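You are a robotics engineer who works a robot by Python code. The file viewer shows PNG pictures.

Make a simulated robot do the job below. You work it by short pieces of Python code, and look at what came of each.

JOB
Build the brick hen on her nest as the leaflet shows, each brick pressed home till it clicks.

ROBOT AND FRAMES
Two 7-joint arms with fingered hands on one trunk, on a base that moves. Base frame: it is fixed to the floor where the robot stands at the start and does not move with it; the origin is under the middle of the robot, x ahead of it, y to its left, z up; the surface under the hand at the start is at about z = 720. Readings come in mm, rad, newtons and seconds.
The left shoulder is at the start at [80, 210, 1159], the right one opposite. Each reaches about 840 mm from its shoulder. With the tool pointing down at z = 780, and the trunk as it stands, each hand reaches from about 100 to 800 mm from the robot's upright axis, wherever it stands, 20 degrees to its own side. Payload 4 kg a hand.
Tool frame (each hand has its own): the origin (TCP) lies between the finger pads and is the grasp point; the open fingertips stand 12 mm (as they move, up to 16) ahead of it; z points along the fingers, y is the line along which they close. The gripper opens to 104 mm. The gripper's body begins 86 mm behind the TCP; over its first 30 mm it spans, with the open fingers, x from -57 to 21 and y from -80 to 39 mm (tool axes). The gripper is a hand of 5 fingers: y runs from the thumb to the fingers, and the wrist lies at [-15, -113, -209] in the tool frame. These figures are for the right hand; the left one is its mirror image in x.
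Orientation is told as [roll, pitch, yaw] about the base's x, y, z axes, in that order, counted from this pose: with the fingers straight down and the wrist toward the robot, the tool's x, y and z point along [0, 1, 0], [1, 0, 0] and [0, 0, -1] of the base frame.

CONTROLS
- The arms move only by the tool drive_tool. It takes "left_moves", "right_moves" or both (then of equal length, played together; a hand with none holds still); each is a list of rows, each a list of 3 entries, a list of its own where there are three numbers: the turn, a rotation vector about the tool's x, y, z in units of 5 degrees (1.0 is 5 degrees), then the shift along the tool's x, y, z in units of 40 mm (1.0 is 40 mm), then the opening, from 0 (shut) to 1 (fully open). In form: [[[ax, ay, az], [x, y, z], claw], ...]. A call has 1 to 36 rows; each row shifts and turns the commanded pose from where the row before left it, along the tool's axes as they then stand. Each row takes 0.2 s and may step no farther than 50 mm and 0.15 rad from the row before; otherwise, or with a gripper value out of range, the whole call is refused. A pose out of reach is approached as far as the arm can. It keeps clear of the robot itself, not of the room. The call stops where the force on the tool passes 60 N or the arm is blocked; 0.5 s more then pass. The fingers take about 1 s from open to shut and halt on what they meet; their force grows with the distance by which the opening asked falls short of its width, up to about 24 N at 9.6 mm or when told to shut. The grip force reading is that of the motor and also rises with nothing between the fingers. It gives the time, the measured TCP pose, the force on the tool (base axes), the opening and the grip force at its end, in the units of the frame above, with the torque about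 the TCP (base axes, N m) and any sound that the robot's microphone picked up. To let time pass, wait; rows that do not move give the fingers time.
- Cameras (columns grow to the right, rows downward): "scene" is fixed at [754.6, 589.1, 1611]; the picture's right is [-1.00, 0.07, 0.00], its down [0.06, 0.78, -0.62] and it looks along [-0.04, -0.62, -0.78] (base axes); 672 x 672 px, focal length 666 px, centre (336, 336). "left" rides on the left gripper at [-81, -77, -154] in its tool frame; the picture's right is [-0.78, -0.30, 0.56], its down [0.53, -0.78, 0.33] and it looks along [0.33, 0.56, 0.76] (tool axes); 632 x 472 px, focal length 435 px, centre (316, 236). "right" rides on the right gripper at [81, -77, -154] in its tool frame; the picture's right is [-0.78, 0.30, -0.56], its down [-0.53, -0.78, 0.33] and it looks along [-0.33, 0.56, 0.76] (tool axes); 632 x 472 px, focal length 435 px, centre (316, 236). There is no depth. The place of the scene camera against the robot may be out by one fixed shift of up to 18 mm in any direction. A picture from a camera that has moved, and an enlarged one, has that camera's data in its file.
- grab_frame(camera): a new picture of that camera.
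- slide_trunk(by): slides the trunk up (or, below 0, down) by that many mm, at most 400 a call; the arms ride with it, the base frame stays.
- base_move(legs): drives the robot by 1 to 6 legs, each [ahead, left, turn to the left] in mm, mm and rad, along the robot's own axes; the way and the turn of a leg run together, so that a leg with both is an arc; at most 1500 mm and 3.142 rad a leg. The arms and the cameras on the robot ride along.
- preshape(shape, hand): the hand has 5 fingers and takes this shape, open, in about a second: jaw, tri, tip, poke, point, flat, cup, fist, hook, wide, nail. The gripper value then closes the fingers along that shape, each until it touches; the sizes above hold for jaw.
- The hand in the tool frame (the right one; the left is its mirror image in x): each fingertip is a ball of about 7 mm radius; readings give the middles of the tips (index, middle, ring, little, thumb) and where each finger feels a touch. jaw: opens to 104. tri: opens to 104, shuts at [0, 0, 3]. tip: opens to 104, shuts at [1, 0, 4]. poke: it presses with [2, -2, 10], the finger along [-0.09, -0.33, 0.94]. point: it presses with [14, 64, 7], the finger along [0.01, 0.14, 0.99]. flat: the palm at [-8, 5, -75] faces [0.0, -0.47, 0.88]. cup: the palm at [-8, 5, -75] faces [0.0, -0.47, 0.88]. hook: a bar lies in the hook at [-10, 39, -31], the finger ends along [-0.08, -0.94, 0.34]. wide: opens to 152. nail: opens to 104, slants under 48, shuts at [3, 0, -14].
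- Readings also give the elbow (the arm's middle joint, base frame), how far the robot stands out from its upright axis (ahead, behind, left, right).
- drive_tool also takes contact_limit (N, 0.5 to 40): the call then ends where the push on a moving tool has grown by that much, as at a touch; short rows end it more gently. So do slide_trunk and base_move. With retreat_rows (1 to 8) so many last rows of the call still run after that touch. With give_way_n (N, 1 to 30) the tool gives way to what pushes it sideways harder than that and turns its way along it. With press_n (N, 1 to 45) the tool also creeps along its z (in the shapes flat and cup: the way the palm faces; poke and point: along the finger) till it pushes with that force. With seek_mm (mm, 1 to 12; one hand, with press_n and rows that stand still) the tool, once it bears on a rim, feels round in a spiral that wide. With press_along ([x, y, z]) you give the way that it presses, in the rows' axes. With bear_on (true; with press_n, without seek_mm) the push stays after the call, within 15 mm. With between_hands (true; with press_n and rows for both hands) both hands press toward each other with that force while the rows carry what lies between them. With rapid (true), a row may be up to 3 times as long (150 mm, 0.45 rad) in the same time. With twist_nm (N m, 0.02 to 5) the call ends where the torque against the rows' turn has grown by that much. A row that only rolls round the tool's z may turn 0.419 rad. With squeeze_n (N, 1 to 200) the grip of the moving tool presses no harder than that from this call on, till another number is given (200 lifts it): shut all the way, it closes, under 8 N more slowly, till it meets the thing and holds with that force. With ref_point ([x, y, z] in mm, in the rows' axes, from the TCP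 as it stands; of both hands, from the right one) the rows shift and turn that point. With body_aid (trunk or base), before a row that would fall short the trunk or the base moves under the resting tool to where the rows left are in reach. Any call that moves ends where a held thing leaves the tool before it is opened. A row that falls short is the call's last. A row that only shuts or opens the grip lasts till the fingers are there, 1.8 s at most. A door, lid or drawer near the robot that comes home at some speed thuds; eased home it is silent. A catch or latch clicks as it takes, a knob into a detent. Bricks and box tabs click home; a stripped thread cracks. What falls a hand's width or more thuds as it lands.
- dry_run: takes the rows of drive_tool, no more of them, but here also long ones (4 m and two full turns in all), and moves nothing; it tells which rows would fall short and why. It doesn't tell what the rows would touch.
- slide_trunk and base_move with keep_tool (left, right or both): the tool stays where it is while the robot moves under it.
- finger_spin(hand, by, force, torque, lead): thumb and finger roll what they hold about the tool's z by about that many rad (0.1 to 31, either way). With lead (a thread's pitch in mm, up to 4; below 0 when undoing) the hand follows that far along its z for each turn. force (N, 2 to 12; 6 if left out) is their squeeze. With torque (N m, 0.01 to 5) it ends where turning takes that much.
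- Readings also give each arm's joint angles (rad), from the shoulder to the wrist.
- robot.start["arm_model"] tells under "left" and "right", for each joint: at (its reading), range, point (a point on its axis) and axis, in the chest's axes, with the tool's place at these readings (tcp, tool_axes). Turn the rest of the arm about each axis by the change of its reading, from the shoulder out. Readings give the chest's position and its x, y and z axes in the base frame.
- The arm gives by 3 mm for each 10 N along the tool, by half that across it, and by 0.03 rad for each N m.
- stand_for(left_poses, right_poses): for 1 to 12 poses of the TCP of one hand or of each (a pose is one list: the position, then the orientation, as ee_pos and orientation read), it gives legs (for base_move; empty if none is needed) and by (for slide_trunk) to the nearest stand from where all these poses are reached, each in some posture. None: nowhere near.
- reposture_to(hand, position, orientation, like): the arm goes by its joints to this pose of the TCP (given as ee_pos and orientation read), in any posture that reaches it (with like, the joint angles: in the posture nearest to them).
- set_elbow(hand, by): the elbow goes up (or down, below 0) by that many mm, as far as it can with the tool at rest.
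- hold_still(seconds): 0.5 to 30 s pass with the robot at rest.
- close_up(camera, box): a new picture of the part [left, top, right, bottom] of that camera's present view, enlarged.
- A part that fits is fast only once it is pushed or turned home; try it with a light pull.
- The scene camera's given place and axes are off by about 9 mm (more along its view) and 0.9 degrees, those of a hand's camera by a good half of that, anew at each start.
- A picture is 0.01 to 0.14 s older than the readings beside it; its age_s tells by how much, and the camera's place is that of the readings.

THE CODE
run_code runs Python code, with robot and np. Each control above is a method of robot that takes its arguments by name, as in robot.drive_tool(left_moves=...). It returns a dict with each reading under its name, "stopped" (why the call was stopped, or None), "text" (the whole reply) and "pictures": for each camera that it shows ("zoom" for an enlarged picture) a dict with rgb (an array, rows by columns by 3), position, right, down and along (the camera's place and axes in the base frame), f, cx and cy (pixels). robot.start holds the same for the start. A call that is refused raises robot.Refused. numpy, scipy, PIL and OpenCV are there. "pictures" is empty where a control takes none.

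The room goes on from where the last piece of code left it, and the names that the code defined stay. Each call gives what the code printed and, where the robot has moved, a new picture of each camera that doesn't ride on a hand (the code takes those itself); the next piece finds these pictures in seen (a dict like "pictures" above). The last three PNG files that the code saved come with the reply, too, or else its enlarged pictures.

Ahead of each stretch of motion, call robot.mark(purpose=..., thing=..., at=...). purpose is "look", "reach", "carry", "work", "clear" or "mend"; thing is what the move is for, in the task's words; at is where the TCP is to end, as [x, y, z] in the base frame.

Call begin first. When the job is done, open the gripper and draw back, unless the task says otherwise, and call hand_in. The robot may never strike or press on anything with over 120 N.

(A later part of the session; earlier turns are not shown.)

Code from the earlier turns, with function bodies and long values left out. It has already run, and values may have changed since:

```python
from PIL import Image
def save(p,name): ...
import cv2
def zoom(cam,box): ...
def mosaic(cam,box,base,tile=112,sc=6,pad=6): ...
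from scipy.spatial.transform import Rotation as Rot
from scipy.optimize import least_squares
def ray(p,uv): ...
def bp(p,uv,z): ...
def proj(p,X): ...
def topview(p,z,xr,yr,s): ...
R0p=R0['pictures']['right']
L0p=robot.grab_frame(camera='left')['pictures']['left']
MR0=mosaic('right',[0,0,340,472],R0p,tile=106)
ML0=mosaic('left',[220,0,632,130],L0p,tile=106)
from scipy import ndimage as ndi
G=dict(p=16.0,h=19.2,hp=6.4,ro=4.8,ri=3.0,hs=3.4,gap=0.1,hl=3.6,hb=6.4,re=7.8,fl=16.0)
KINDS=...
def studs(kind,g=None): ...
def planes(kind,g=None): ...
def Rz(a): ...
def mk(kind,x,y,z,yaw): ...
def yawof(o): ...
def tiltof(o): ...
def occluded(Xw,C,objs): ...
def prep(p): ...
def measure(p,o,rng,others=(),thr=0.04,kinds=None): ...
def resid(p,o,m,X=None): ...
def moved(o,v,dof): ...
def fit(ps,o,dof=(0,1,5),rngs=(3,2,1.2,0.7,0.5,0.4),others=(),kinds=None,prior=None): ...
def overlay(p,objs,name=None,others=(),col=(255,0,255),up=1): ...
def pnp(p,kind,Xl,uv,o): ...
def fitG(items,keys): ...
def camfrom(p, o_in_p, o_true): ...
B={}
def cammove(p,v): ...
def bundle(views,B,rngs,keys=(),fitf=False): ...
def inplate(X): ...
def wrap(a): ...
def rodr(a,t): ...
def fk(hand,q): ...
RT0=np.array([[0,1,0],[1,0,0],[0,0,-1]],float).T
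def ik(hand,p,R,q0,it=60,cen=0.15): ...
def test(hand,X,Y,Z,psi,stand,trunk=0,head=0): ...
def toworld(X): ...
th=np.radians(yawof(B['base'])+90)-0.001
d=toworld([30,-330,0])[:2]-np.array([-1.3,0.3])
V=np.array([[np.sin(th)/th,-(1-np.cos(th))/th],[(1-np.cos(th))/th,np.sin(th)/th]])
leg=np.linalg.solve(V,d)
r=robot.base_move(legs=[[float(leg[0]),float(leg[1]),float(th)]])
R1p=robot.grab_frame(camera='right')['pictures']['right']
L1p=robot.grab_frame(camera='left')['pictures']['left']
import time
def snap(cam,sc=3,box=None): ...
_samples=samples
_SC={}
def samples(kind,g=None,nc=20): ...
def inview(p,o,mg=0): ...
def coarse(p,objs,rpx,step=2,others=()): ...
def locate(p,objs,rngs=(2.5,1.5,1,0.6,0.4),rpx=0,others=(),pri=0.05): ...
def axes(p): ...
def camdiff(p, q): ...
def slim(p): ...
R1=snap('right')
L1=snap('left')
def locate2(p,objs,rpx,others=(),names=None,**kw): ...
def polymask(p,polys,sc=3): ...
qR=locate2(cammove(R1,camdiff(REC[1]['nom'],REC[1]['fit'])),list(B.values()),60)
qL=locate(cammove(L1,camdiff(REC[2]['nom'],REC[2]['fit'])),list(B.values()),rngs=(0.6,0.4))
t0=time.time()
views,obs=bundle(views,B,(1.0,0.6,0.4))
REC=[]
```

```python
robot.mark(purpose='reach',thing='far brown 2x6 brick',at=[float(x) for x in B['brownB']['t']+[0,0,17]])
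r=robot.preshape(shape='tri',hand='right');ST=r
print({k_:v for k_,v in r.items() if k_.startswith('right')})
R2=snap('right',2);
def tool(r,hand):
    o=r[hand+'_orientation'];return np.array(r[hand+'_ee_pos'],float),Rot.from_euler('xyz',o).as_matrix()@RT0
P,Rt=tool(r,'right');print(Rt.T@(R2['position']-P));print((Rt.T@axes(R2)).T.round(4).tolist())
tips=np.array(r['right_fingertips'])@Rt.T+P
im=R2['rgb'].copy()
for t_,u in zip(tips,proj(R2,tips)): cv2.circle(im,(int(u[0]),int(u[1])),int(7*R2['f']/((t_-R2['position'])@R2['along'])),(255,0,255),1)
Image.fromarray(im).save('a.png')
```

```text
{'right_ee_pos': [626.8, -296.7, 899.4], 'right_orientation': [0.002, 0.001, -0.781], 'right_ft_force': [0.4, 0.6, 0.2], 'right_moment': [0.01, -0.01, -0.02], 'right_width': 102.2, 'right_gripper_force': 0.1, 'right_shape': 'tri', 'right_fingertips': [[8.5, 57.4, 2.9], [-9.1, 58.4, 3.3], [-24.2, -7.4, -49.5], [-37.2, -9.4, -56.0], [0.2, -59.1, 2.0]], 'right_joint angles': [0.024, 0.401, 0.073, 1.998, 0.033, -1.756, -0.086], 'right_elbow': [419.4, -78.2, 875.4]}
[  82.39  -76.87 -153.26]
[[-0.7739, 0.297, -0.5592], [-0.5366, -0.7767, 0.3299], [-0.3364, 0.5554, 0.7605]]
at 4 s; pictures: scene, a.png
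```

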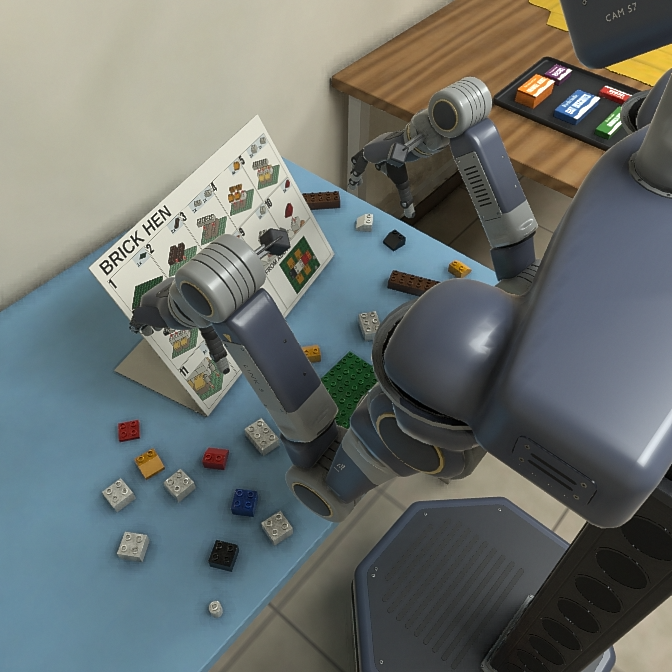

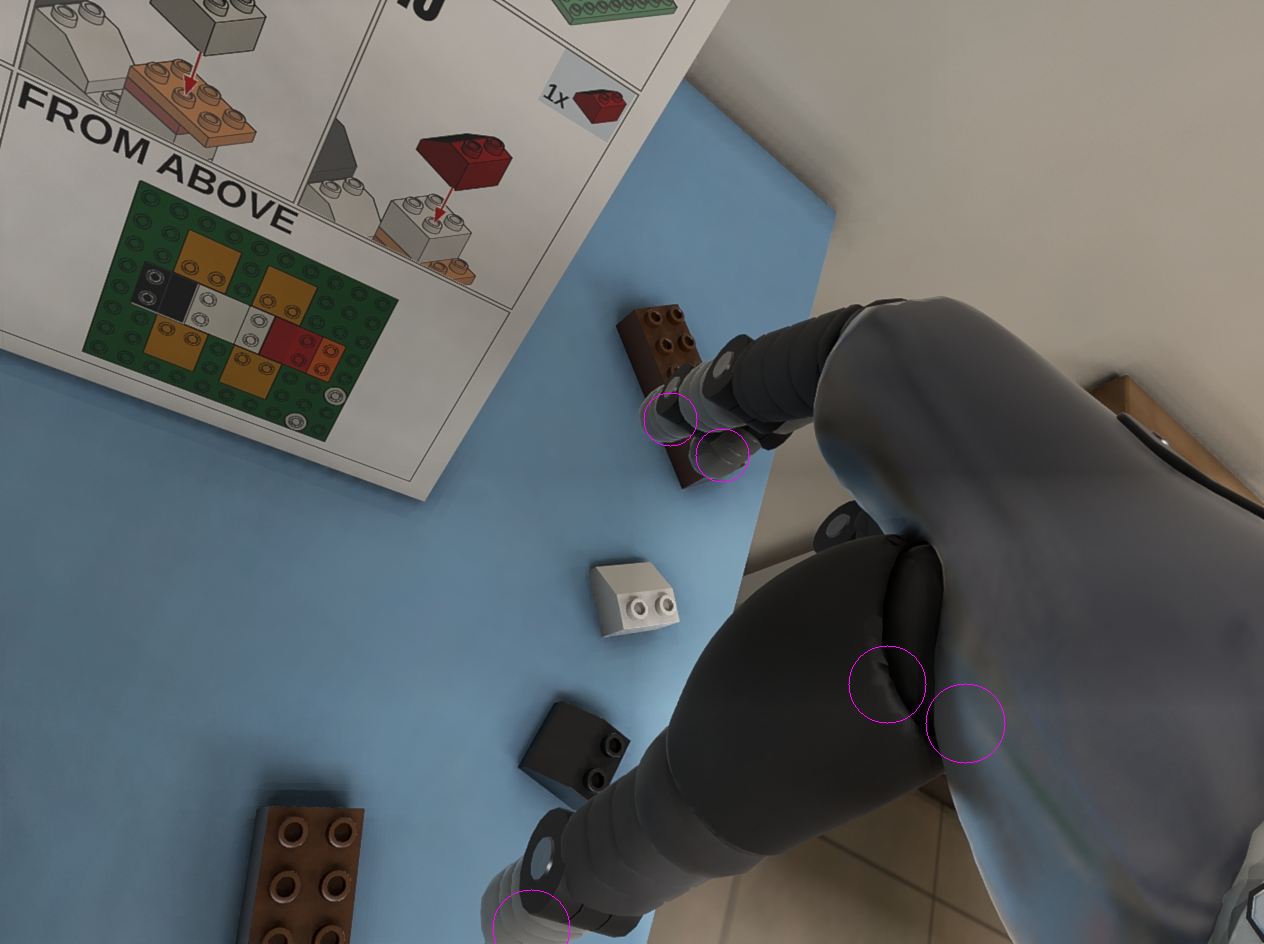

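```python
print(R1['position'],R2['position'],R1p['position'],camdiff(R1,R2))
def Tm(R,t): T=np.eye(4);T[:3,:3]=R;T[:3,3]=t;return T
def camT(p): 
    U,_,Vt=np.linalg.svd(axes(p));return Tm(U@Vt,p['position'])
def vT(v): return Tm(Rot.from_rotvec(np.asarray(v[3:6])/300).as_matrix(),v[:3])
def Tv(T): return np.r_[T[:3,3],300*Rot.from_matrix(T[:3,:3]).as_rotvec()]
inv=np.linalg.inv
def setcam(p,T):
    q=dict(p);q['position']=T[:3,3].copy();q['right'],q['down'],q['along']=T[:3,:3].T.copy();return q
MOUNT={'right':[],'left':[]}
for hand,r_,p_ in (('right',robot.start,R0p),('left',robot.start,L0p),('right',ST,R2),('left',ST,L1)):
    P,Rt=tool(r_,hand);MOUNT[hand].append(inv(Tm(Rt,P))@camT(p_));print(hand,MOUNT[hand][-1][:3].round(4).tolist())
def mount(hand):
    Ms=MOUNT[hand];return Tm(Rot.from_matrix([m[:3,:3] for m in Ms]).mean().as_matrix(),np.mean([m[:3,3] for m in Ms],0))
# fingertip sightings: (hand, tip in tool frame, pixel at 1x)
TIPS=[('right',[8.5,57.4,2.9],[333,208]),('right',[-9.1,58.4,3.3],[358.5,226]),('right',[0.2,-59.1,2.0],[260,461]),('left',[-6.1,57.6,3.6],[291,225.5]),('left',[10.7,59,4.2],[264.5,244]),('left',[27.9,60.3,-0.7],[234,256.5])]
C0=Tm(np.eye(3),[694,-5,720]);STAND=1
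CAL=dict(X={'left':np.zeros(6),'right':np.zeros(6)},Z={})
def calib(verbose=True):
    ns=max(r_['stand'] for r_ in REC)+1
    Ws=[np.linalg.cholesky(inv(inv(r_['fit']['H'])*0.25**2+np.diag([0.5**2]*3+[0.35**2]*3))).T for r_ in REC]
    def un(v):
        X={'left':v[:6],'right':v[6:12]};Z={s:C0@vT([v[15+3*s],v[16+3*s],v[12],v[13],v[14],v[17+3*s]])@inv(C0) for s in range(ns)};return X,Z
    def f(v):
        X,Z=un(v);out=[]
        for r_,W in zip(REC,Ws): out.append(W@Tv(inv(camT(r_['fit']))@inv(Z[r_['stand']])@camT(r_['nom'])@vT(X[r_['cam']])))
        for h,t_,u in TIPS:
            c=inv(mount(h)@vT(X[h]))@np.r_[t_,1];out.append((np.array([316,236])+435.2*c[:2]/c[2]-u)/2.0)
        out+=[v[:12]/3.5,v[12:13]/10,v[13:15]/0.4,v[15:]/30]
        return np.concatenate(out)
    s=least_squares(f,np.zeros(15+3*ns),loss='soft_l1',f_scale=2);CAL['X'],CAL['Z']=un(s.x);sd=np.sqrt(np.diag(inv(s.jac.T@s.jac)))
    if verbose: print('X',s.x[:6],s.x[6:12],'Z',s.x[12:]);print('sd',sd);print('res',np.abs(s.fun[:6*len(REC)]).reshape(-1,6).max(1),s.fun[6*len(REC):6*len(REC)+2*len(TIPS)])
calib()
```

```text
[ 630.1 -184.3 1052.3] [ 630.1 -184.4 1052.9] [ 630.1 -184.3 1052.3] [ 0.41 -0.21 -0.4   0.15  0.65 -0.09]
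right [[-0.7755, -0.5343, -0.3363, 81.2], [0.2951, -0.7777, 0.555, -77.8524], [-0.5581, 0.3312, 0.7608, -152.3222]]
left [[-0.7761, 0.5347, 0.3342, -82.3], [-0.2953, -0.7766, 0.5566, -77.5076], [0.5571, 0.3333, 0.7606, -153.7453]]
right [[-0.7739, -0.5365, -0.3364, 82.3864], [0.297, -0.7767, 0.5554, -76.8678], [-0.5593, 0.3299, 0.7605, -153.2587]]
left [[-0.7783, 0.532, 0.3336, -81.1233], [-0.2945, -0.7785, 0.5543, -73.6419], [0.5545, 0.3332, 0.7625, -155.1342]]
X [ 0.8  -5.31 12.61  1.14  1.32 -0.43] [ 4.25  0.93 -2.83  2.22 -4.39 -1.73] Z [-1.12  0.03 -0.14  6.27  4.74  5.69  6.14  3.22  5.66]
sd [0.66 0.52 1.18 0.52 0.48 0.63 0.61 0.57 0.99 0.54 0.51 0.62 0.9  0.3  0.28 0.79 0.79 0.76 0.9  0.72 0.76]
res [1.12 1.37 0.86 0.65] [ 0.14  0.9   0.31  0.81  0.07 -1.16 -0.01  0.55  0.22 -0.33 -0.81 -0.07]
at 4 s; pictures: none, as the robot has not moved
```

```python
from scipy.spatial.transform import Slerp
MOUNT['left']=MOUNT['left'][:1]
Bt=dict(B);Gs=dict(G);vv,_=bundle([views[1],views[2]],Bt,(0.4,),fitf=True);print('f ratio',vv[0]['f']/views[1]['f'],vv[1]['f']/views[2]['f'])
def oT(o): return Tm(o['R'],o['t'])
def To(kind,T): return dict(kind=kind,R=T[:3,:3].copy(),t=T[:3,3].copy())
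def Zm(): return CAL['Z'][STAND]
def W(o): return Zm()@oT(o)            # object pose in the robot's reported frame
def tcpT(hand,r=None):
    P,Rt=tool(r or ST,hand);return Tm(Rt,P)
def grasp_rel(psi,x=0,y=0,z=16.5,lean=0):
    # tool pose in a brick's frame; psi: direction of tool y measured from the brick's y
    R=Rz(np.radians(psi))@np.array([[-1,0,0],[0,1,0],[0,0,-1.]]).T@Rot.from_euler('y',-lean,degrees=True).as_matrix();return Tm(R,[x,y,z])
def up(T,d): T=T.copy();T[2,3]+=d;return T
def plateT(X,Y,Z,psi,lean=0): return W(B['base'])@grasp_rel(psi,X,Y,Z,lean)
def show(T):
    Q=inv(W(B['base']))@T;return 'XYZ %s psi %.1f ztilt %s'%(Q[:3,3].round(1),np.degrees(np.arctan2(-Q[0,1],Q[1,1])),np.degrees(Q[:2,2]).round(1))
def path(T0,g0,wps,vmax=42,wmax=0.135,cut=25,ease=True,n=None):
    # wps: (pose or None for orientation-free via point, opening mm); turns are spread along the way
    Ps=[T0[:3,3]]+[w[0][:3,3] for w in wps];Rs=[T0[:3,:3]]+[w[0][:3,:3] for w in wps];gs=[g0]+[w[1] for w in wps]
    cost=[max(np.linalg.norm(Ps[i+1]-Ps[i])/vmax,Rot.from_matrix(Rs[i].T@Rs[i+1]).magnitude()/wmax,0.3) for i in range(len(wps))]
    cs=np.r_[0,np.cumsum(cost)];N=int(cs[-1]*20)+2;s=np.linspace(0,cs[-1],N)
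    P=np.stack([np.interp(s,cs,[p[i] for p in Ps]) for i in range(3)],1);g=np.interp(s,cs,gs)
    Q=Slerp(cs,Rot.from_matrix(Rs))(s).as_quat()
    for i in range(1,N):
        if Q[i]@Q[i-1]<0: Q[i]*=-1
    D=np.c_[P,Q,g];pad=min(N-1,40);E=np.r_[2*D[0]-D[pad:0:-1],D,2*D[-1]-D[-2:-pad-2:-1]]
    if len(wps)>1: D=ndi.gaussian_filter1d(E,max(0.01,cut/vmax*20/2),axis=0)[pad:pad+N]
    D[-1]=E[pad+N-1]
    n=n or int(np.ceil(cs[-1]+(1.5 if ease else 0)));n=max(n,1)
    v=np.ones(n)
    if ease and n>=4: v[0]=0.5;v[-1]=0.3;v[-2]=0.7
    u=np.cumsum(v)/v.sum()*cs[-1];out=[]
    for x in u:
        d=np.array([np.interp(x,s,D[:,i]) for i in range(8)]);out.append((Tm(Rot.from_quat(d[3:7]).as_matrix(),d[:3]),d[7]))
    return out
def torows(T0,poses):
    rows=[];T=T0
    for Tn,g in poses:
        d=inv(T)@Tn;rows.append([(np.degrees(Rot.from_matrix(d[:3,:3]).as_rotvec())/5).tolist(),(d[:3,3]/40).tolist(),float(np.clip(g/104,0,1))]);T=Tn
    return rows
GRIP={'left':104,'right':104}
def brief(r,hand):
    ks=['t','stopped']+[hand+'_'+k_ for k_ in ('ft_force','moment','width','gripper_force','fingertips','joint angles','elbow')]
    print({k_.replace(hand+'_',''):r[k_] for k_ in ks if k_ in r})
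    extra={k_:v for k_,v in r.items() if k_ not in robot.start and k_!='pictures'}
    if extra: print(extra)
    known=[k_+':' for k_ in r]
    for l in r['text'].split('\n'):
        if not any(l.startswith(k_) for k_ in known): print('TEXT',l)
    print(show(tcpT(hand,r)))
def run(hand,poses,T0=None,dry=False,**kw):
    global ST
    rows=torows(tcpT(hand) if T0 is None else T0,poses)
    if dry: print(len(rows),robot.dry_run(**{hand+'_moves':rows[:36]})['text']);return
    for i in range(0,len(rows),36):
        r=robot.drive_tool(**{hand+'_moves':rows[i:i+36]},**kw);ST=r
        if r['stopped']: break
    GRIP[hand]=poses[-1][1];brief(r,hand);e=inv(poses[-1][0])@tcpT(hand);print('err tool',e[:3,3],np.degrees(Rot.from_matrix(e[:3,:3]).as_rotvec()));return r
def go(hand,wps,dry=False,pk={},**kw): return run(hand,path(tcpT(hand),GRIP[hand],wps,**pk),dry=dry,**kw)
def mark(p,thing,T): robot.mark(purpose=p,thing=thing,at=[round(float(x),1) for x in T[:3,3]])
calib()
Tg=W(B['brownB'])@grasp_rel(90,0,0,16.5,10);print(show(Tg),show(tcpT('right')))
print('wrist',inplate((inv(Zm())@Tg@[-15,-113,-209,1])[:3]),'cam',inplate((inv(Zm())@Tg@[81,-77,-154,1])[:3]))
go('right',[(plateT(345,300,110,35,7),104),(up(Tg,30),104),(Tg,104)],dry=True)
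```

```text
0.4 0.05746069369875898 17
f ratio 0.9982885260000354 0.9981867972515598
X [-0.36 -6.   12.83  1.64  1.58  0.27] [ 4.21  0.38 -3.4   1.73 -4.12 -1.03] Z [-0.46  0.06 -0.16  6.83  4.41  4.79  7.18  3.31  4.75]
sd [0.67 0.53 1.18 0.52 0.49 0.63 0.62 0.58 1.   0.54 0.51 0.62 0.9  0.31 0.29 0.79 0.79 0.77 0.91 0.73 0.77]
res [1.05 1.42 0.9  0.74] [-0.07  1.11  0.09  0.94  0.31 -1.16 -0.2   0.44  0.09 -0.39 -0.87 -0.08]
XYZ [338.5 364.5  16.5] psi 46.1 ztilt [6.9 7.2] XYZ [266.1 147.7 180. ] psi -1.5 ztilt [-0.1 -0.1]
wrist [404.95 270.56 224.93] cam [320.06 234.32 154.09]
10 every row is in reach
right fingertips at the last pose, as now bent (base frame): [[793.0, -485.0, 731.0], [795.0, -503.0, 733.0], [729.0, -513.0, 789.0], [728.0, -524.0, 797.0], [676.0, -500.0, 734.0]]
at 4 s; pictures: scene
```

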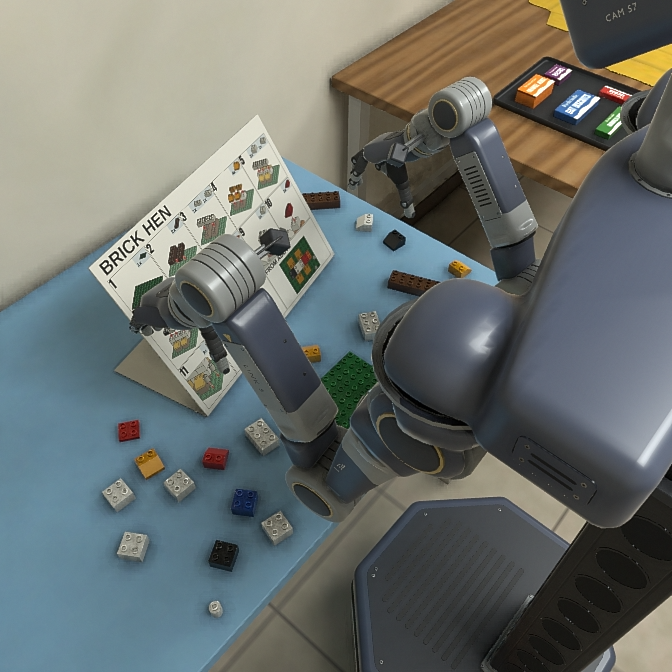

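```python
Tg=W(B['brownB'])@grasp_rel(90,0,0,17.5,10)
mark('reach','far brown 2x6 brick',Tg)
r=go('right',[(plateT(345,300,115,33,7),104),(up(Tg,30),104)])
def camnow(p): return setcam(p,inv(Zm())@camT(p)@vT(CAL['X'][p['cam']]))
def handcaps(hand,Tmap):
    # rough capsules of the fingers (map frame), for masking
    tips=np.array(ST[hand+'_fingertips']);sx=1 if hand=='right' else -1;out=[]
    def w(x): return (Tmap@np.r_[x,1])[:3]
    for i,kn in ((0,[8*sx,28,-88]),(1,[-11*sx,28,-88])):
        t=tips[i];mid=(t+kn)/2+[0,8+0.2*max(0,58-t[1]),0]
        out+=[dict(cap=(w(t),w((t+mid)/2+[0,2,0]),9.5)),dict(cap=(w((t+mid)/2),w(mid),12)),dict(cap=(w(mid),w(kn),14))]
    t=tips[4];kn=np.array([2*sx,-42,-95]);m1=t+(kn-t)*0.25+[0,-1,0];m2=t+(kn-t)*0.55+[0,-3,0]
    out+=[dict(cap=(w(t),w(m1),9.5)),dict(cap=(w(m1),w(m2),12)),dict(cap=(w(m2),w(kn),19))]
    return out
def tcp_from_cam(q): return camT(q)@inv(mount(q['cam'])@vT(CAL['X'][q['cam']]))
p=snap('right');q=camnow(p);caps=handcaps('right',tcp_from_cam(q))
MOUNT['right'].append(inv(tcpT('right'))@camT(p));print(MOUNT['right'][-1][:3].round(4).tolist())
im=overlay(q,[o for o in B.values() if inview(q,o)],others=caps);Image.fromarray(im).resize((1264,944)).save('a.png')
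```

```text
{'t': 7.3, 'stopped': None, 'ft_force': [-0.5, 0.2, -0.2], 'moment': [-0.02, -0.05, 0.03], 'width': 102.2, 'gripper_force': 0.2, 'fingertips': [[8.5, 57.4, 2.9], [-9.1, 58.4, 3.3], [-25.2, -7.8, -54.7], [-36.3, -7.7, -62.1], [1.0, -60.2, 1.4]], 'joint angles': [0.257, 1.005, 0.063, 0.49, 0.517, -1.107, -1.337], 'elbow': [475.5, -214.8, 982.4]}
{"right joints allow a turn about the tool's z of": [2.269, -0.175]}
XYZ [338.4 363.1  48.1] psi 46.3 ztilt [6.7 7.2]
err tool [ 0.94 -0.9  -0.74] [-0.17  0.14 -0.15]
[[-0.7758, -0.5338, -0.3366, 83.3351], [0.2943, -0.7779, 0.5553, -76.2392], [-0.5582, 0.3317, 0.7605, -154.8777]]
at 7 s; pictures: scene, a.png
```

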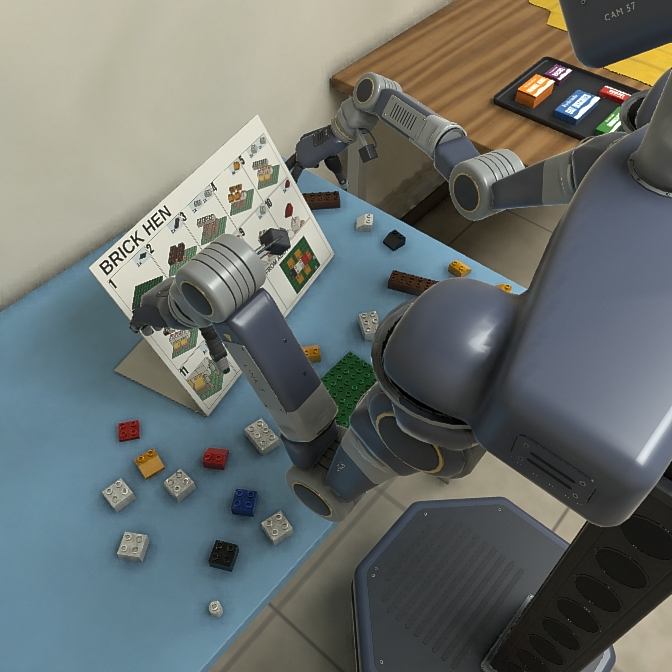

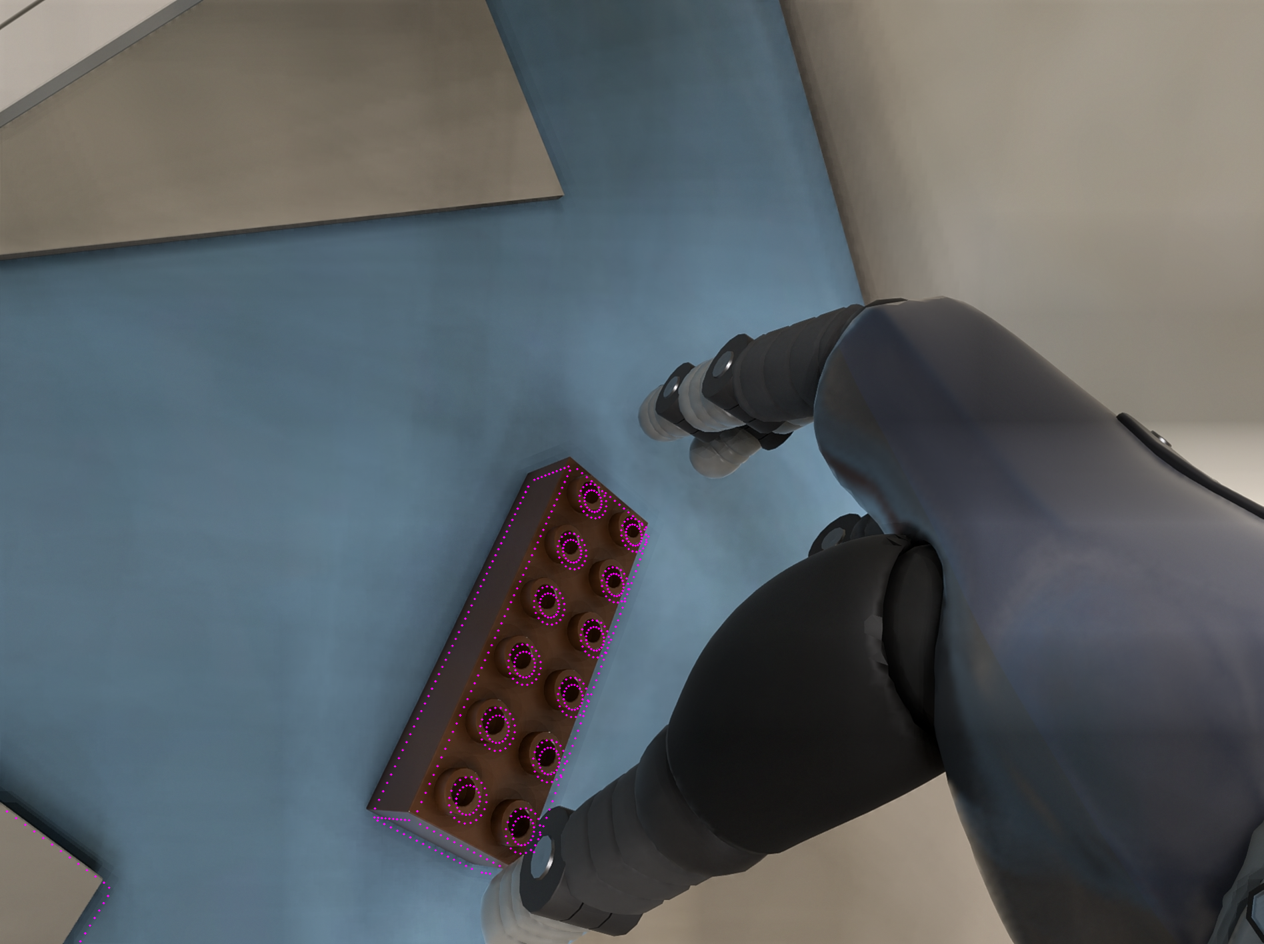

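```python
def static(): return [o for n,o in B.items() if n not in HELD.values()]
HELD={'left':None,'right':None}
def look(hand,objs=None,rec=True,rpx=40,sc=3,p=None,extra=(),name='a.png',rngs=(2,1.2,0.8,0.5,0.4)):
    if p is None:
        p=snap(hand,sc);MOUNT[hand].append(inv(tcpT(hand))@camT(p))
    prep(p);q=camnow(p);caps=handcaps(hand,tcp_from_cam(q))+list(extra)
    objs=objs or static();oth=caps+[o for o in static() if inview(q,o) and not any(o is x for x in objs)]
    q=locate(q,objs,rngs=rngs,rpx=rpx,others=oth)
    print('fit',q['q']);print('vs predicted',camdiff(camnow(p),q))
    if rec: REC.append(dict(cam=hand,nom=slim(p),fit=slim(q),stand=STAND));calib(False)
    print('tcp by picture:',show(Zm()@tcp_from_cam(q)))
    return p,q
def crop(q,objs,name='a.png',others=(),box=None,size=900,draw=True):
    im=overlay(q,objs,others=others) if draw else q['rgb']
    if box is None:
        u=np.concatenate([proj(q,samples(o['kind'])[0]@o['R'].T+o['t']) for o in objs]);H,W_=im.shape[:2]
        box=(max(0,u[:,0].min()-80),max(0,u[:,1].min()-80),min(W_,u[:,0].max()+80),min(H,u[:,1].max()+80))
    I=Image.fromarray(im).crop([int(x) for x in box]);s=size/max(I.size);I.resize((int(I.size[0]*s),int(I.size[1]*s)),Image.LANCZOS).save(name)
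p,q=look('right',p=p);calib()
print('right mount',mount('right')[:3,3],np.std([m[:3,3] for m in MOUNT['right']],0))
Tc=tcp_from_cam(q);print(Tv(inv(Tc)@oT(B['brownB'])@grasp_rel(90,0,0,17.5,10)))
crop(q,[B['brownB']])
```

```text
fit [('b26', 646, 682), ('slope', 20, 20)]
vs predicted [ 0.62  2.25  1.33 -0.01  0.05 -0.4 ]
tcp by picture: XYZ [338.1 364.5  48.1] psi 46.2 ztilt [6.7 7.2]
X [-0.14 -5.51 11.58  1.76  1.44  0.38] [ 4.2   1.59 -4.08  1.81 -4.14 -0.99] Z [ 0.17  0.14 -0.3   5.72  4.11  4.73  6.35  4.43  4.68]
sd [0.66 0.54 1.21 0.51 0.47 0.6  0.6  0.56 1.12 0.52 0.45 0.57 0.94 0.28 0.29 0.84 0.74 0.73 0.92 0.69 0.71]
res [0.9  1.96 1.64 1.16 1.9 ] [-0.2   0.83 -0.09  0.62  0.51 -2.44 -0.27  0.05  0.11 -0.8  -0.76 -0.52]
right mount [  82.31  -76.99 -153.49] [0.87 0.66 1.06]
[ 4.99 -0.42 30.18  0.87 -0.57  0.73]
at 7 s; pictures: a.png
```

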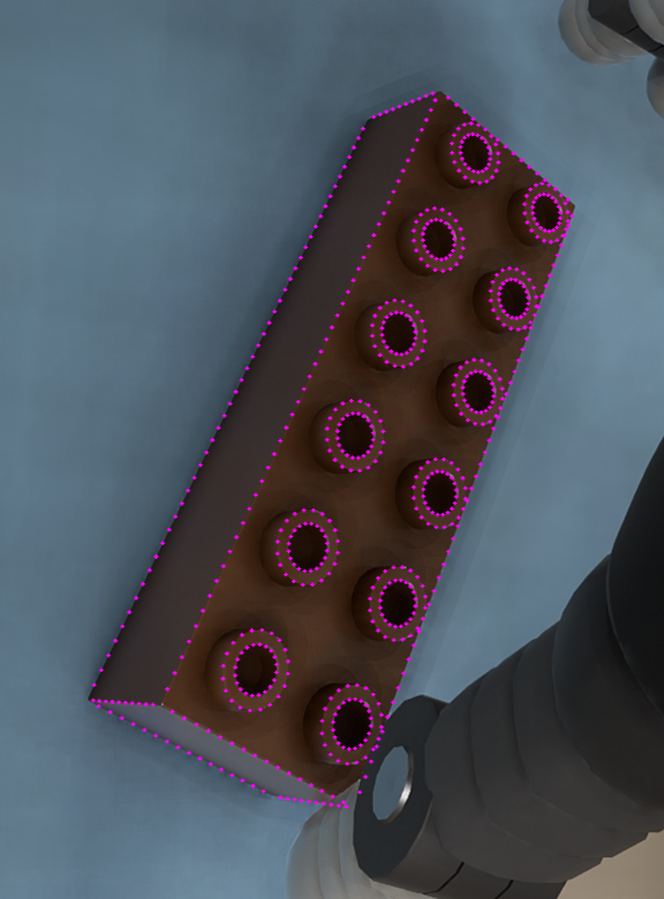

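```python
def shiftT(T,v): return T@Tm(np.eye(3),v)
def grip(hand,g,**kw):
    global ST
    r=robot.drive_tool(**{hand+'_moves':[[[0,0,0],[0,0,0],float(np.clip(g/104,0,1))]]},**kw);ST=r;GRIP[hand]=g;brief(r,hand);return r
Tc=Zm()@tcp_from_cam(q)
Tg=shiftT(W(B['brownB'])@grasp_rel(90,0,0,17,10),[0,1.2,0])
mark('reach','far brown 2x6 brick',Tg)
r=run('right',path(Tc,104,[(Tg,104)],vmax=12),T0=Tc,contact_limit=6)
if not r['stopped']:
    r=grip('right',80)
p=snap('right');MOUNT['right'].append(inv(tcpT('right'))@camT(p));q=camnow(p)
crop(q,[B['brownB']],draw=False)
```

```text
{'t': 9.0, 'stopped': None, 'ft_force': [0.4, 0.4, -0.5], 'moment': [0.0, 0.01, -0.01], 'width': 102.2, 'gripper_force': 0.0, 'fingertips': [[8.5, 57.4, 2.9], [-9.1, 58.4, 3.3], [-25.2, -7.8, -54.7], [-36.3, -7.7, -62.1], [1.0, -60.2, 1.4]], 'joint angles': [0.255, 1.025, 0.077, 0.347, 0.538, -0.997, -1.412], 'elbow': [475.2, -218.6, 988.5]}
{"right joints allow a turn about the tool's z of": [2.094, 0.0]}
XYZ [336.4 366.1  15.2] psi 46.1 ztilt [7.2 7.3]
err tool [0.58 1.4  1.68] [ 0.11 -0.28 -0.04]
{'t': 10.3, 'stopped': None, 'ft_force': [0.4, 0.9, 0.5], 'moment': [-0.05, 0.08, 0.0], 'width': 89.9, 'gripper_force': 23.9, 'fingertips': [[9.1, 52.7, 3.8], [-8.8, 52.3, 4.5], [-24.6, -8.1, -60.2], [-36.3, -6.8, -66.8], [-0.3, -53.2, 2.5]], 'joint angles': [0.255, 1.026, 0.075, 0.347, 0.536, -0.998, -1.41], 'elbow': [475.2, -218.6, 988.5]}
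{'left_mean force': [-0.19, -0.28, 0.14], 'right_mean force': [-0.08, -0.14, 0.06], 'right_touch': [[9.2, 47.5, -1.1], [-9.5, 47.3, 4.6], None, None, [-0.2, -47.7, -2.4]], "right joints allow a turn about the tool's z of": [2.094, 0.0]}
XYZ [336.8 366.   15.7] psi 46.2 ztilt [7.2 7.3]
at 10 s; pictures: scene, a.png
```

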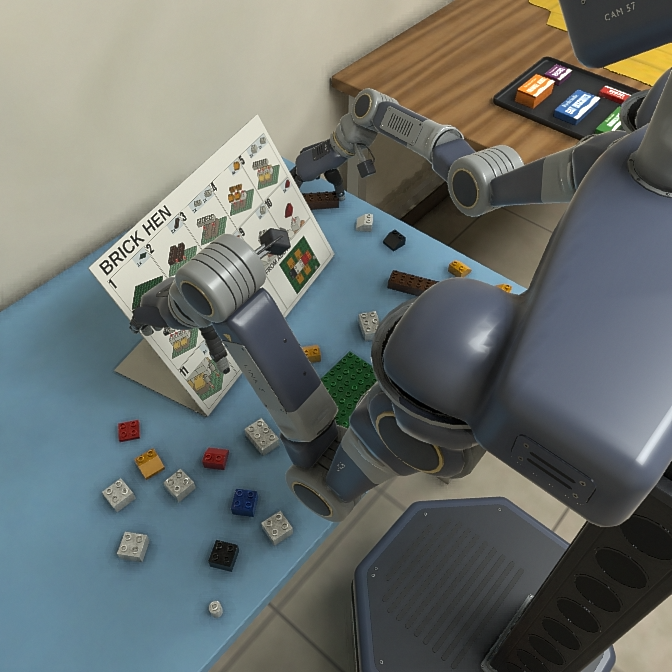

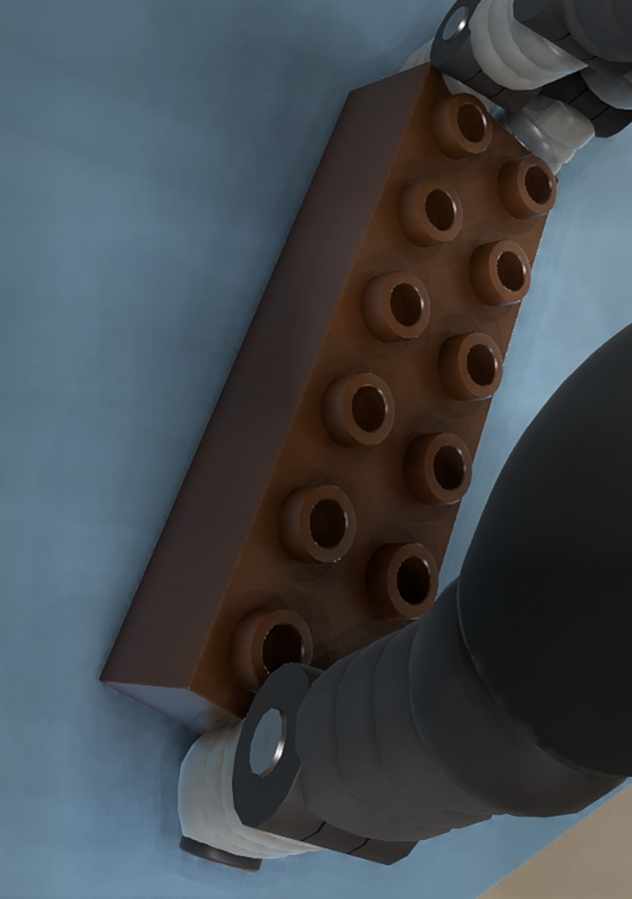

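```python
HB=6.2;HH=19.2;HP=6.4
def cell(c0,c1,r0,r1,z,yaw): return Tm(Rz(np.radians(yaw)),[((c0+c1)/2-4.5)*16,(3.5-(r0+r1)/2)*16,HB+z])
TG={'brownB':cell(2,3,1,6,0,-90),'brownA':cell(5,6,1,6,0,-90),'w23A':cell(1,3,3,4,HH,0),'w24':cell(4,7,3,4,HH,0)}
INH={}
def inhand(hand,p,guess=None,rpx=30,rngs=(2.5,1.5,1,0.6,0.4)):
    n=HELD[hand];q=camnow(p);prep(q);Tc=tcp_from_cam(q);caps=handcaps(hand,Tc)
    o=To(B[n]['kind'],Tc@(INH[hand] if guess is None else guess))
    if rpx:
        s,qq=coarse(q,[o],rpx,others=caps);dep=(o['t']-q['position'])@q['along'];o['t']=o['t']+(s[0]*q['right']+s[1]*q['down'])*dep/q['f']
    o=fit(q,o,range(6) if o['kind']!='egg' else range(5),rngs=rngs,others=caps);Tn=inv(Tc)@oT(o)
    print('in hand',o['q'],'at',Tn[:3,3],'change',Tv(inv(INH[hand] if guess is None else guess)@Tn)*[1,1,1,.191,.191,.191]);INH[hand]=Tn
    return q,o,caps
HELD['right']='brownB'
q,o,caps=inhand('right',p,guess=inv(Tg)@W(B['brownB']))
print('brick tilt',tiltof(o),o['t']-B['brownB']['t'])
crop(q,[o],others=caps)
def placeT(hand,dz=0): return up(W(B['base'])@TG[HELD[hand]],dz)@inv(INH[hand])
Tp=placeT('right',12);print(show(Tp))
T0=tcpT('right')
wps=[(up(T0,35),80),(plateT(335,250,85,38,10),80),(plateT(230,100,85,25,10),80),(plateT(10,5,70,3,10),80),(Tp,80)]
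go('right',wps,dry=True)
```

```text
in hand [(465, 516, 0.039)] at [ 3.83  1.15 14.9 ] change [-2.35 -1.19  1.66 -1.19  0.38  0.68]
brick tilt [-0.16 -0.98] [3.64 0.44 1.2 ]
XYZ [-31.2  -1.1  33.6] psi -0.7 ztilt [11.1 -0.5]
17 every row is in reach
right fingertips at the last pose, as now bent (base frame): [[765.0, -8.0, 749.0], [753.0, -20.0, 752.0], [708.0, 19.0, 820.0], [702.0, 11.0, 828.0], [684.0, 59.0, 752.0]]
at 10 s; pictures: scene, a.png
```

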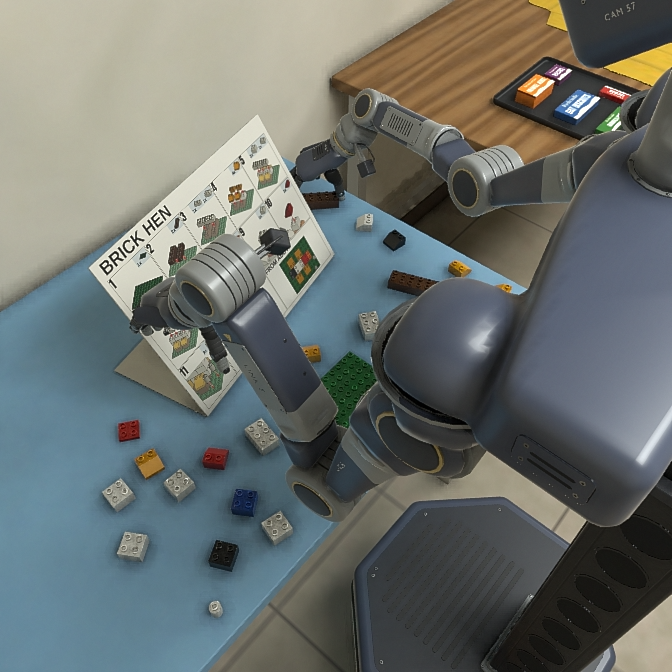

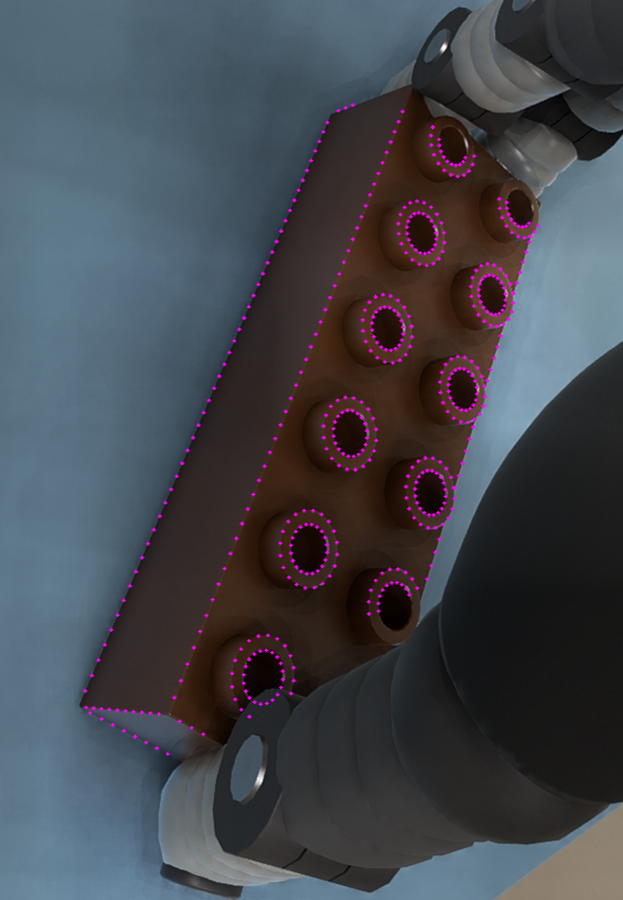

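```python
def run2(pl,pr,T0l=None,T0r=None,dry=False,**kw):
    global ST
    n=max(len(pl),len(pr));pl=pl+[pl[-1]]*(n-len(pl));pr=pr+[pr[-1]]*(n-len(pr))
    rl=torows(tcpT('left') if T0l is None else T0l,pl);rr=torows(tcpT('right') if T0r is None else T0r,pr)
    if dry: print(n,robot.dry_run(left_moves=rl[:36],right_moves=rr[:36])['text']);return
    for i in range(0,n,36):
        r=robot.drive_tool(left_moves=rl[i:i+36],right_moves=rr[i:i+36],**kw);ST=r
        if r['stopped']: break
    GRIP['left']=pl[-1][1];GRIP['right']=pr[-1][1]
    for h,ps in (('left',pl),('right',pr)):
        brief(r,h);e=inv(ps[-1][0])@tcpT(h);print('err tool',e[:3,3],np.degrees(Rot.from_matrix(e[:3,:3]).as_rotvec()))
    return r
LEAF=np.array([[-166,155,0],[248,240,0],[218,387,262],[-196,302,262]],float)
def leafdist(X):
    e1=LEAF[1]-LEAF[0];e2=LEAF[3]-LEAF[0];d=X-LEAF[0]
    a=np.clip(d@e1/(e1@e1),0,1);b_=np.clip(d@e2/(e2@e2),0,1);return np.linalg.norm(d-a[:,None]*e1-b_[:,None]*e2,axis=1)
def clear(hand,poses):
    sx=1 if hand=='right' else -1;best=1e9;low=1e9
    for T,g in poses:
        Q=inv(W(B['base']))@T;y=g/2+7
        S=np.array([[8*sx,y,3,9],[-10*sx,y,3,9],[-35*sx,y if ST[hand+'_shape']=='jaw' else 20,-10 if ST[hand+'_shape']=='jaw' else -45,14],[0,-y,2,9],[0,y/2+32,-45,16],[-20*sx,25,-90,35],[0,-45,-80,25],[81*sx,-77,-154,30],[-15*sx,-113,-209,60],[-15*sx,-50,-130,45]])
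        X=S[:,:3]@Q[:3,:3].T+Q[:3,3];best=min(best,(leafdist(X)-S[:,3]).min())
    return round(best)
pr=path(tcpT('right'),80,wps);
pl=path(tcpT('left'),104,[(plateT(-270,85,190,-45),90),(up(W(B['yelD'])@grasp_rel(0),90),64)])
print(show(pl[-1][0]),len(pl),len(pr),clear('left',pl),clear('right',pr))
run2(pl,pr,dry=True)
```

```text
XYZ [-282.2  155.4  106.5] psi -103.5 ztilt [-0. -0.] 15 17 54 41
17 every row is in reach
left fingertips at the last pose, as now bent (base frame): [[954.0, 72.0, 825.0], [963.0, 57.0, 824.0], [971.0, 42.0, 828.0], [982.0, 31.0, 847.0], [1055.0, 131.0, 826.0]]
right fingertips at the last pose, as now bent (base frame): [[765.0, -8.0, 749.0], [753.0, -20.0, 752.0], [708.0, 19.0, 820.0], [702.0, 11.0, 828.0], [684.0, 59.0, 752.0]]
at 10 s; pictures: scene
```

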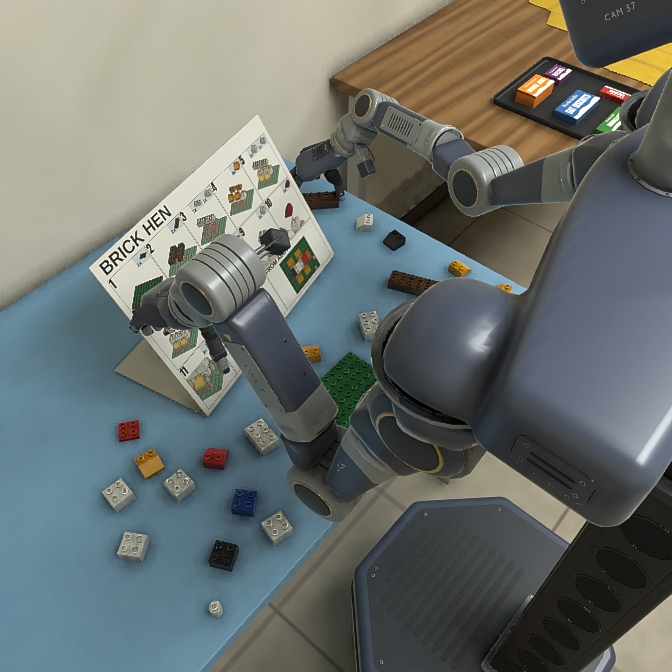

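```python
mark('carry','first brown 2x6 brick to the plate',placeT('right'))
r=run2(pl,pr)
p=snap('right');MOUNT['right'].append(inv(tcpT('right'))@camT(p))
q,o,caps=inhand('right',p,rpx=12)
p,q=look('right',p=p,extra=[o]);calib()
def held(hand,q): return To(B[HELD[hand]]['kind'],tcp_from_cam(q)@INH[hand])
def report(hand,q):
    e=inv(oT(B['base']))@oT(held(hand,q));t=TG[HELD[hand]];print('held - target (plate axes): shift',e[:3,3]-t[:3,3],'turn deg',np.degrees(Rot.from_matrix(e[:3,:3]@t[:3,:3].T).as_rotvec()))
q,o,caps=inhand('right',p,rpx=0,rngs=(1,0.5,0.4))
p,q=look('right',p=p,extra=[o],rec=False,rpx=12);report('right',q)
crop(q,[B['base'],held('right',q)],others=handcaps('right',tcp_from_cam(q)),size=1100)
```

```text
{'t': 14.0, 'stopped': 'stopped in row 16 (right hand): the held thing left the tool; the commanded pose is now the measured one', 'ft_force': [-0.8, 0.6, -0.1], 'moment': [-0.01, -0.04, -0.02], 'width': 59.3, 'gripper_force': 9.3, 'fingertips': [[-6.0, 39.3, 4.3], [10.7, 37.2, 4.5], [26.7, 39.9, 0.0], [41.8, 42.3, -12.1], [0.0, -35.1, 2.4]], 'joint angles': [0.909, 0.965, -0.925, 1.054, 1.372, -1.888, -1.744], 'elbow': [880.8, 336.9, 977.6]}
{"left joints allow a turn about the tool's z of": [1.396, -3.142], "right joints allow a turn about the tool's z of": [0.524, -4.363], 'stopped in row 16 (right hand)': 'the held thing left the tool; the commanded pose is now the measured one'}
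XYZ [-279.5  153.9  108.3] psi -102.8 ztilt [ 0.2 -0.2]
err tool [-0.83  2.97 -1.81] [-0.23 -0.12 -0.72]
{'t': 14.0, 'stopped': 'stopped in row 16 (right hand): the held thing left the tool; the commanded pose is now the measured one', 'ft_force': [-0.7, 0.2, -0.3], 'moment': [-0.02, -0.03, 0.03], 'width': 77.0, 'gripper_force': 0.1, 'fingertips': [[8.0, 46.9, 4.0], [-8.3, 46.4, 4.1], [-23.5, -7.5, -55.9], [-35.6, -9.0, -62.1], [-0.9, -48.2, 3.1]], 'joint angles': [-0.501, 0.159, -0.625, 1.854, -0.55, -1.74, 0.819], 'elbow': [374.1, -28.1, 861.1]}
{"left joints allow a turn about the tool's z of": [1.396, -3.142], "right joints allow a turn about the tool's z of": [0.524, -4.363], 'stopped in row 16 (right hand)': 'the held thing left the tool; the commanded pose is now the measured one'}
XYZ [14.8  8.3 68.5] psi 3.5 ztilt [10.5  0.4]
err tool [-51.73   9.64 -25.41] [-0.97  0.63 -4.11]
in hand [(179, 470, 0.149)] at [ 4.62 -1.15 15.09] change [ 2.3  -0.77 -0.33 -0.28  0.88 -0.15]
fit [('b23', 162, 288), ('slope', 47, 72), ('slope', 11, 188), ('base', 1421, 1518)]
vs predicted [ 0.26  0.01 -0.46  0.   -0.22  0.03]
tcp by picture: XYZ [14.2  7.9 68.7] psi 3.6 ztilt [10.4  0.4]
X [-0.24 -5.43 11.89  1.84  1.59  0.46] [ 4.03  1.5  -4.22  1.66 -4.12 -0.92] Z [-0.06  0.04 -0.22  5.69  4.06  4.57  6.46  4.51  4.52]
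sd [0.61 0.53 1.06 0.41 0.42 0.47 0.53 0.54 1.05 0.42 0.35 0.41 0.88 0.24 0.26 0.81 0.68 0.53 0.66 0.69 0.48]
res [0.87 1.68 1.76 1.06 2.02 0.44] [-0.25  0.83 -0.15  0.61  0.43 -2.63 -0.29  0.02  0.07 -0.82 -0.82 -0.52]
in hand [(170, 469, 0.157)] at [ 4.54 -1.25 15.34] change [ 0.11  0.13 -0.22 -0.11  0.02 -0.09]
fit [('b23', 162, 288), ('slope', 51, 75), ('slope', 12, 187), ('base', 1424, 1523)]
vs predicted [ 0.11 -0.06 -0.21  0.01 -0.11  0.02]
tcp by picture: XYZ [14.2  7.9 68.7] psi 3.6 ztilt [10.4  0.4]
held - target (plate axes): shift [44.62  6.49 46.64] turn deg [1.01 1.11 4.04]
at 14 s; pictures: scene, a.png
```

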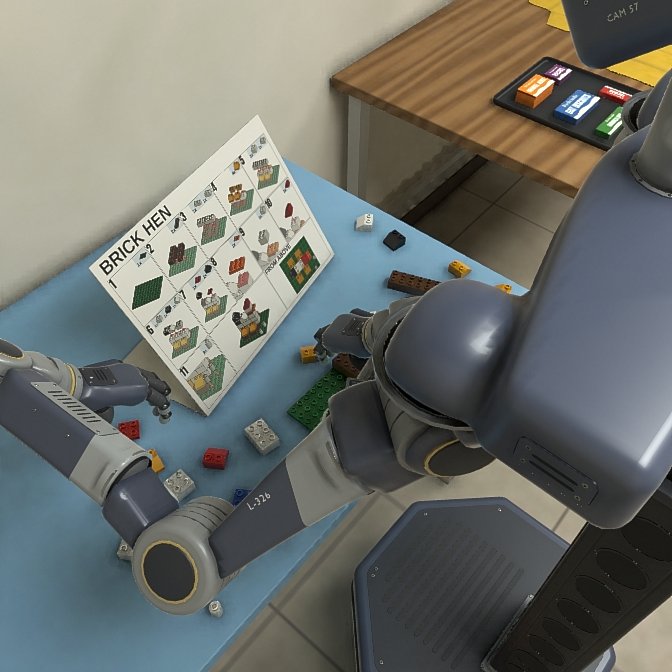

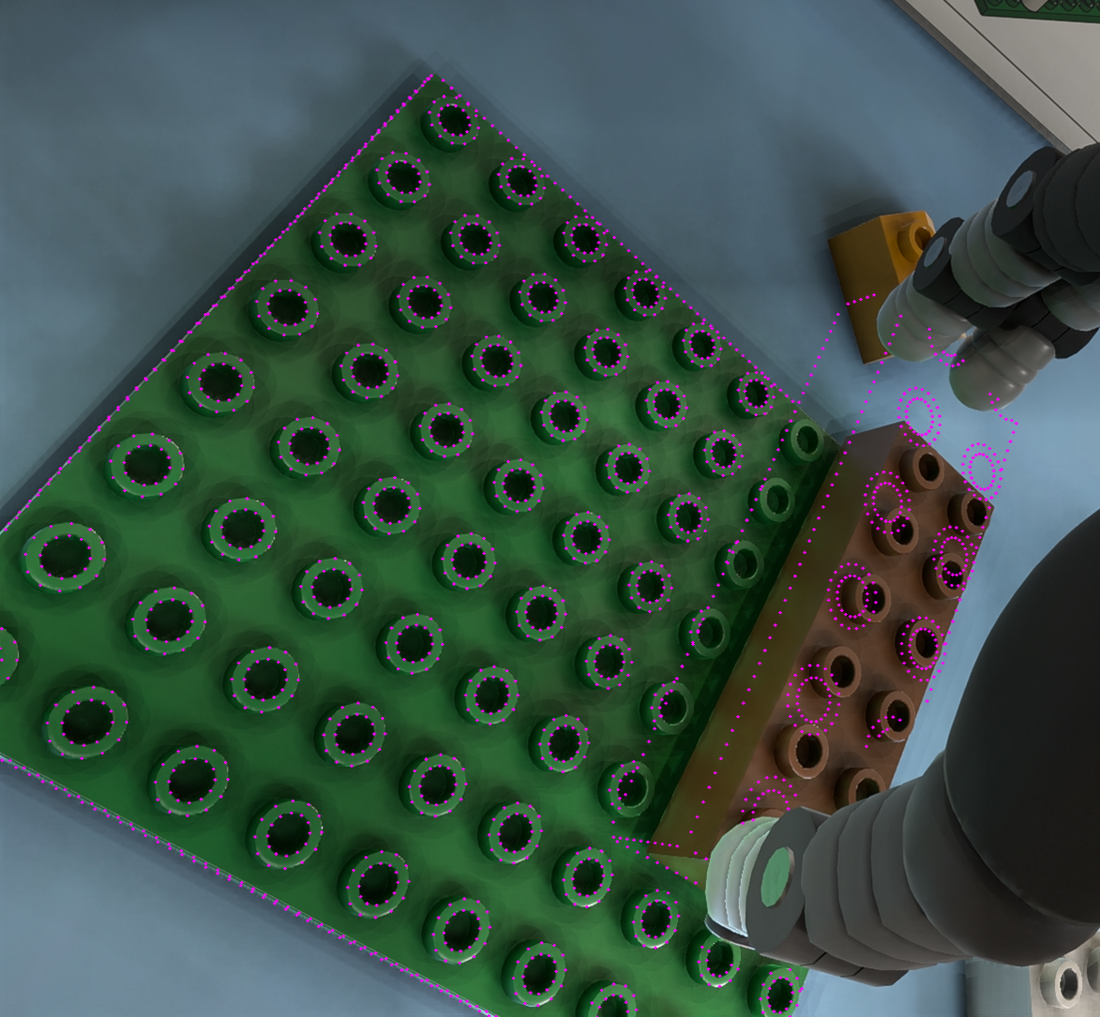

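```python
HELD['right']=None
s_=1100/1 # corners from the picture
caps=handcaps('right',tcp_from_cam(q))
def search(q,kind,cands,caps,rpx=30):
    best=None
    for T in cands:
        o=To(kind,T)
        s,qq=coarse(q,[o],rpx,others=caps);dep=(o['t']-q['position'])@q['along'];o['t']=o['t']+(s[0]*q['right']+s[1]*q['down'])*dep/q['f']
        o=fit(q,o,range(6),rngs=(2.5,1.5,1,0.6,0.4),others=caps);sc_=o['q'][0][0]/max(o['q'][0][1],1)
        if best is None or sc_>best[0]: best=(sc_,o)
    return best[1]
Image.fromarray(q['rgb']).resize((1264,944)).save('b.png')
o=search(q,'b26',[oT(B['base'])@Tm(Rz(np.radians(-90+a)),[x,y,10.3]) for x in (40,52) for y in (5,20) for a in (0,6)],caps)
print(o['q'],inplate(o['t']),wrap(yawof(o)-yawof(B['base'])),np.degrees((B['base']['R'].T@o['R'])[:2,2]))
crop(q,[o],others=caps)
```

```text
[(465, 500, 0.049)] [47.7  15.78 10.37] -90.15187983602948 [ 0.14 -0.02]
at 14 s; pictures: b.png, a.png
```

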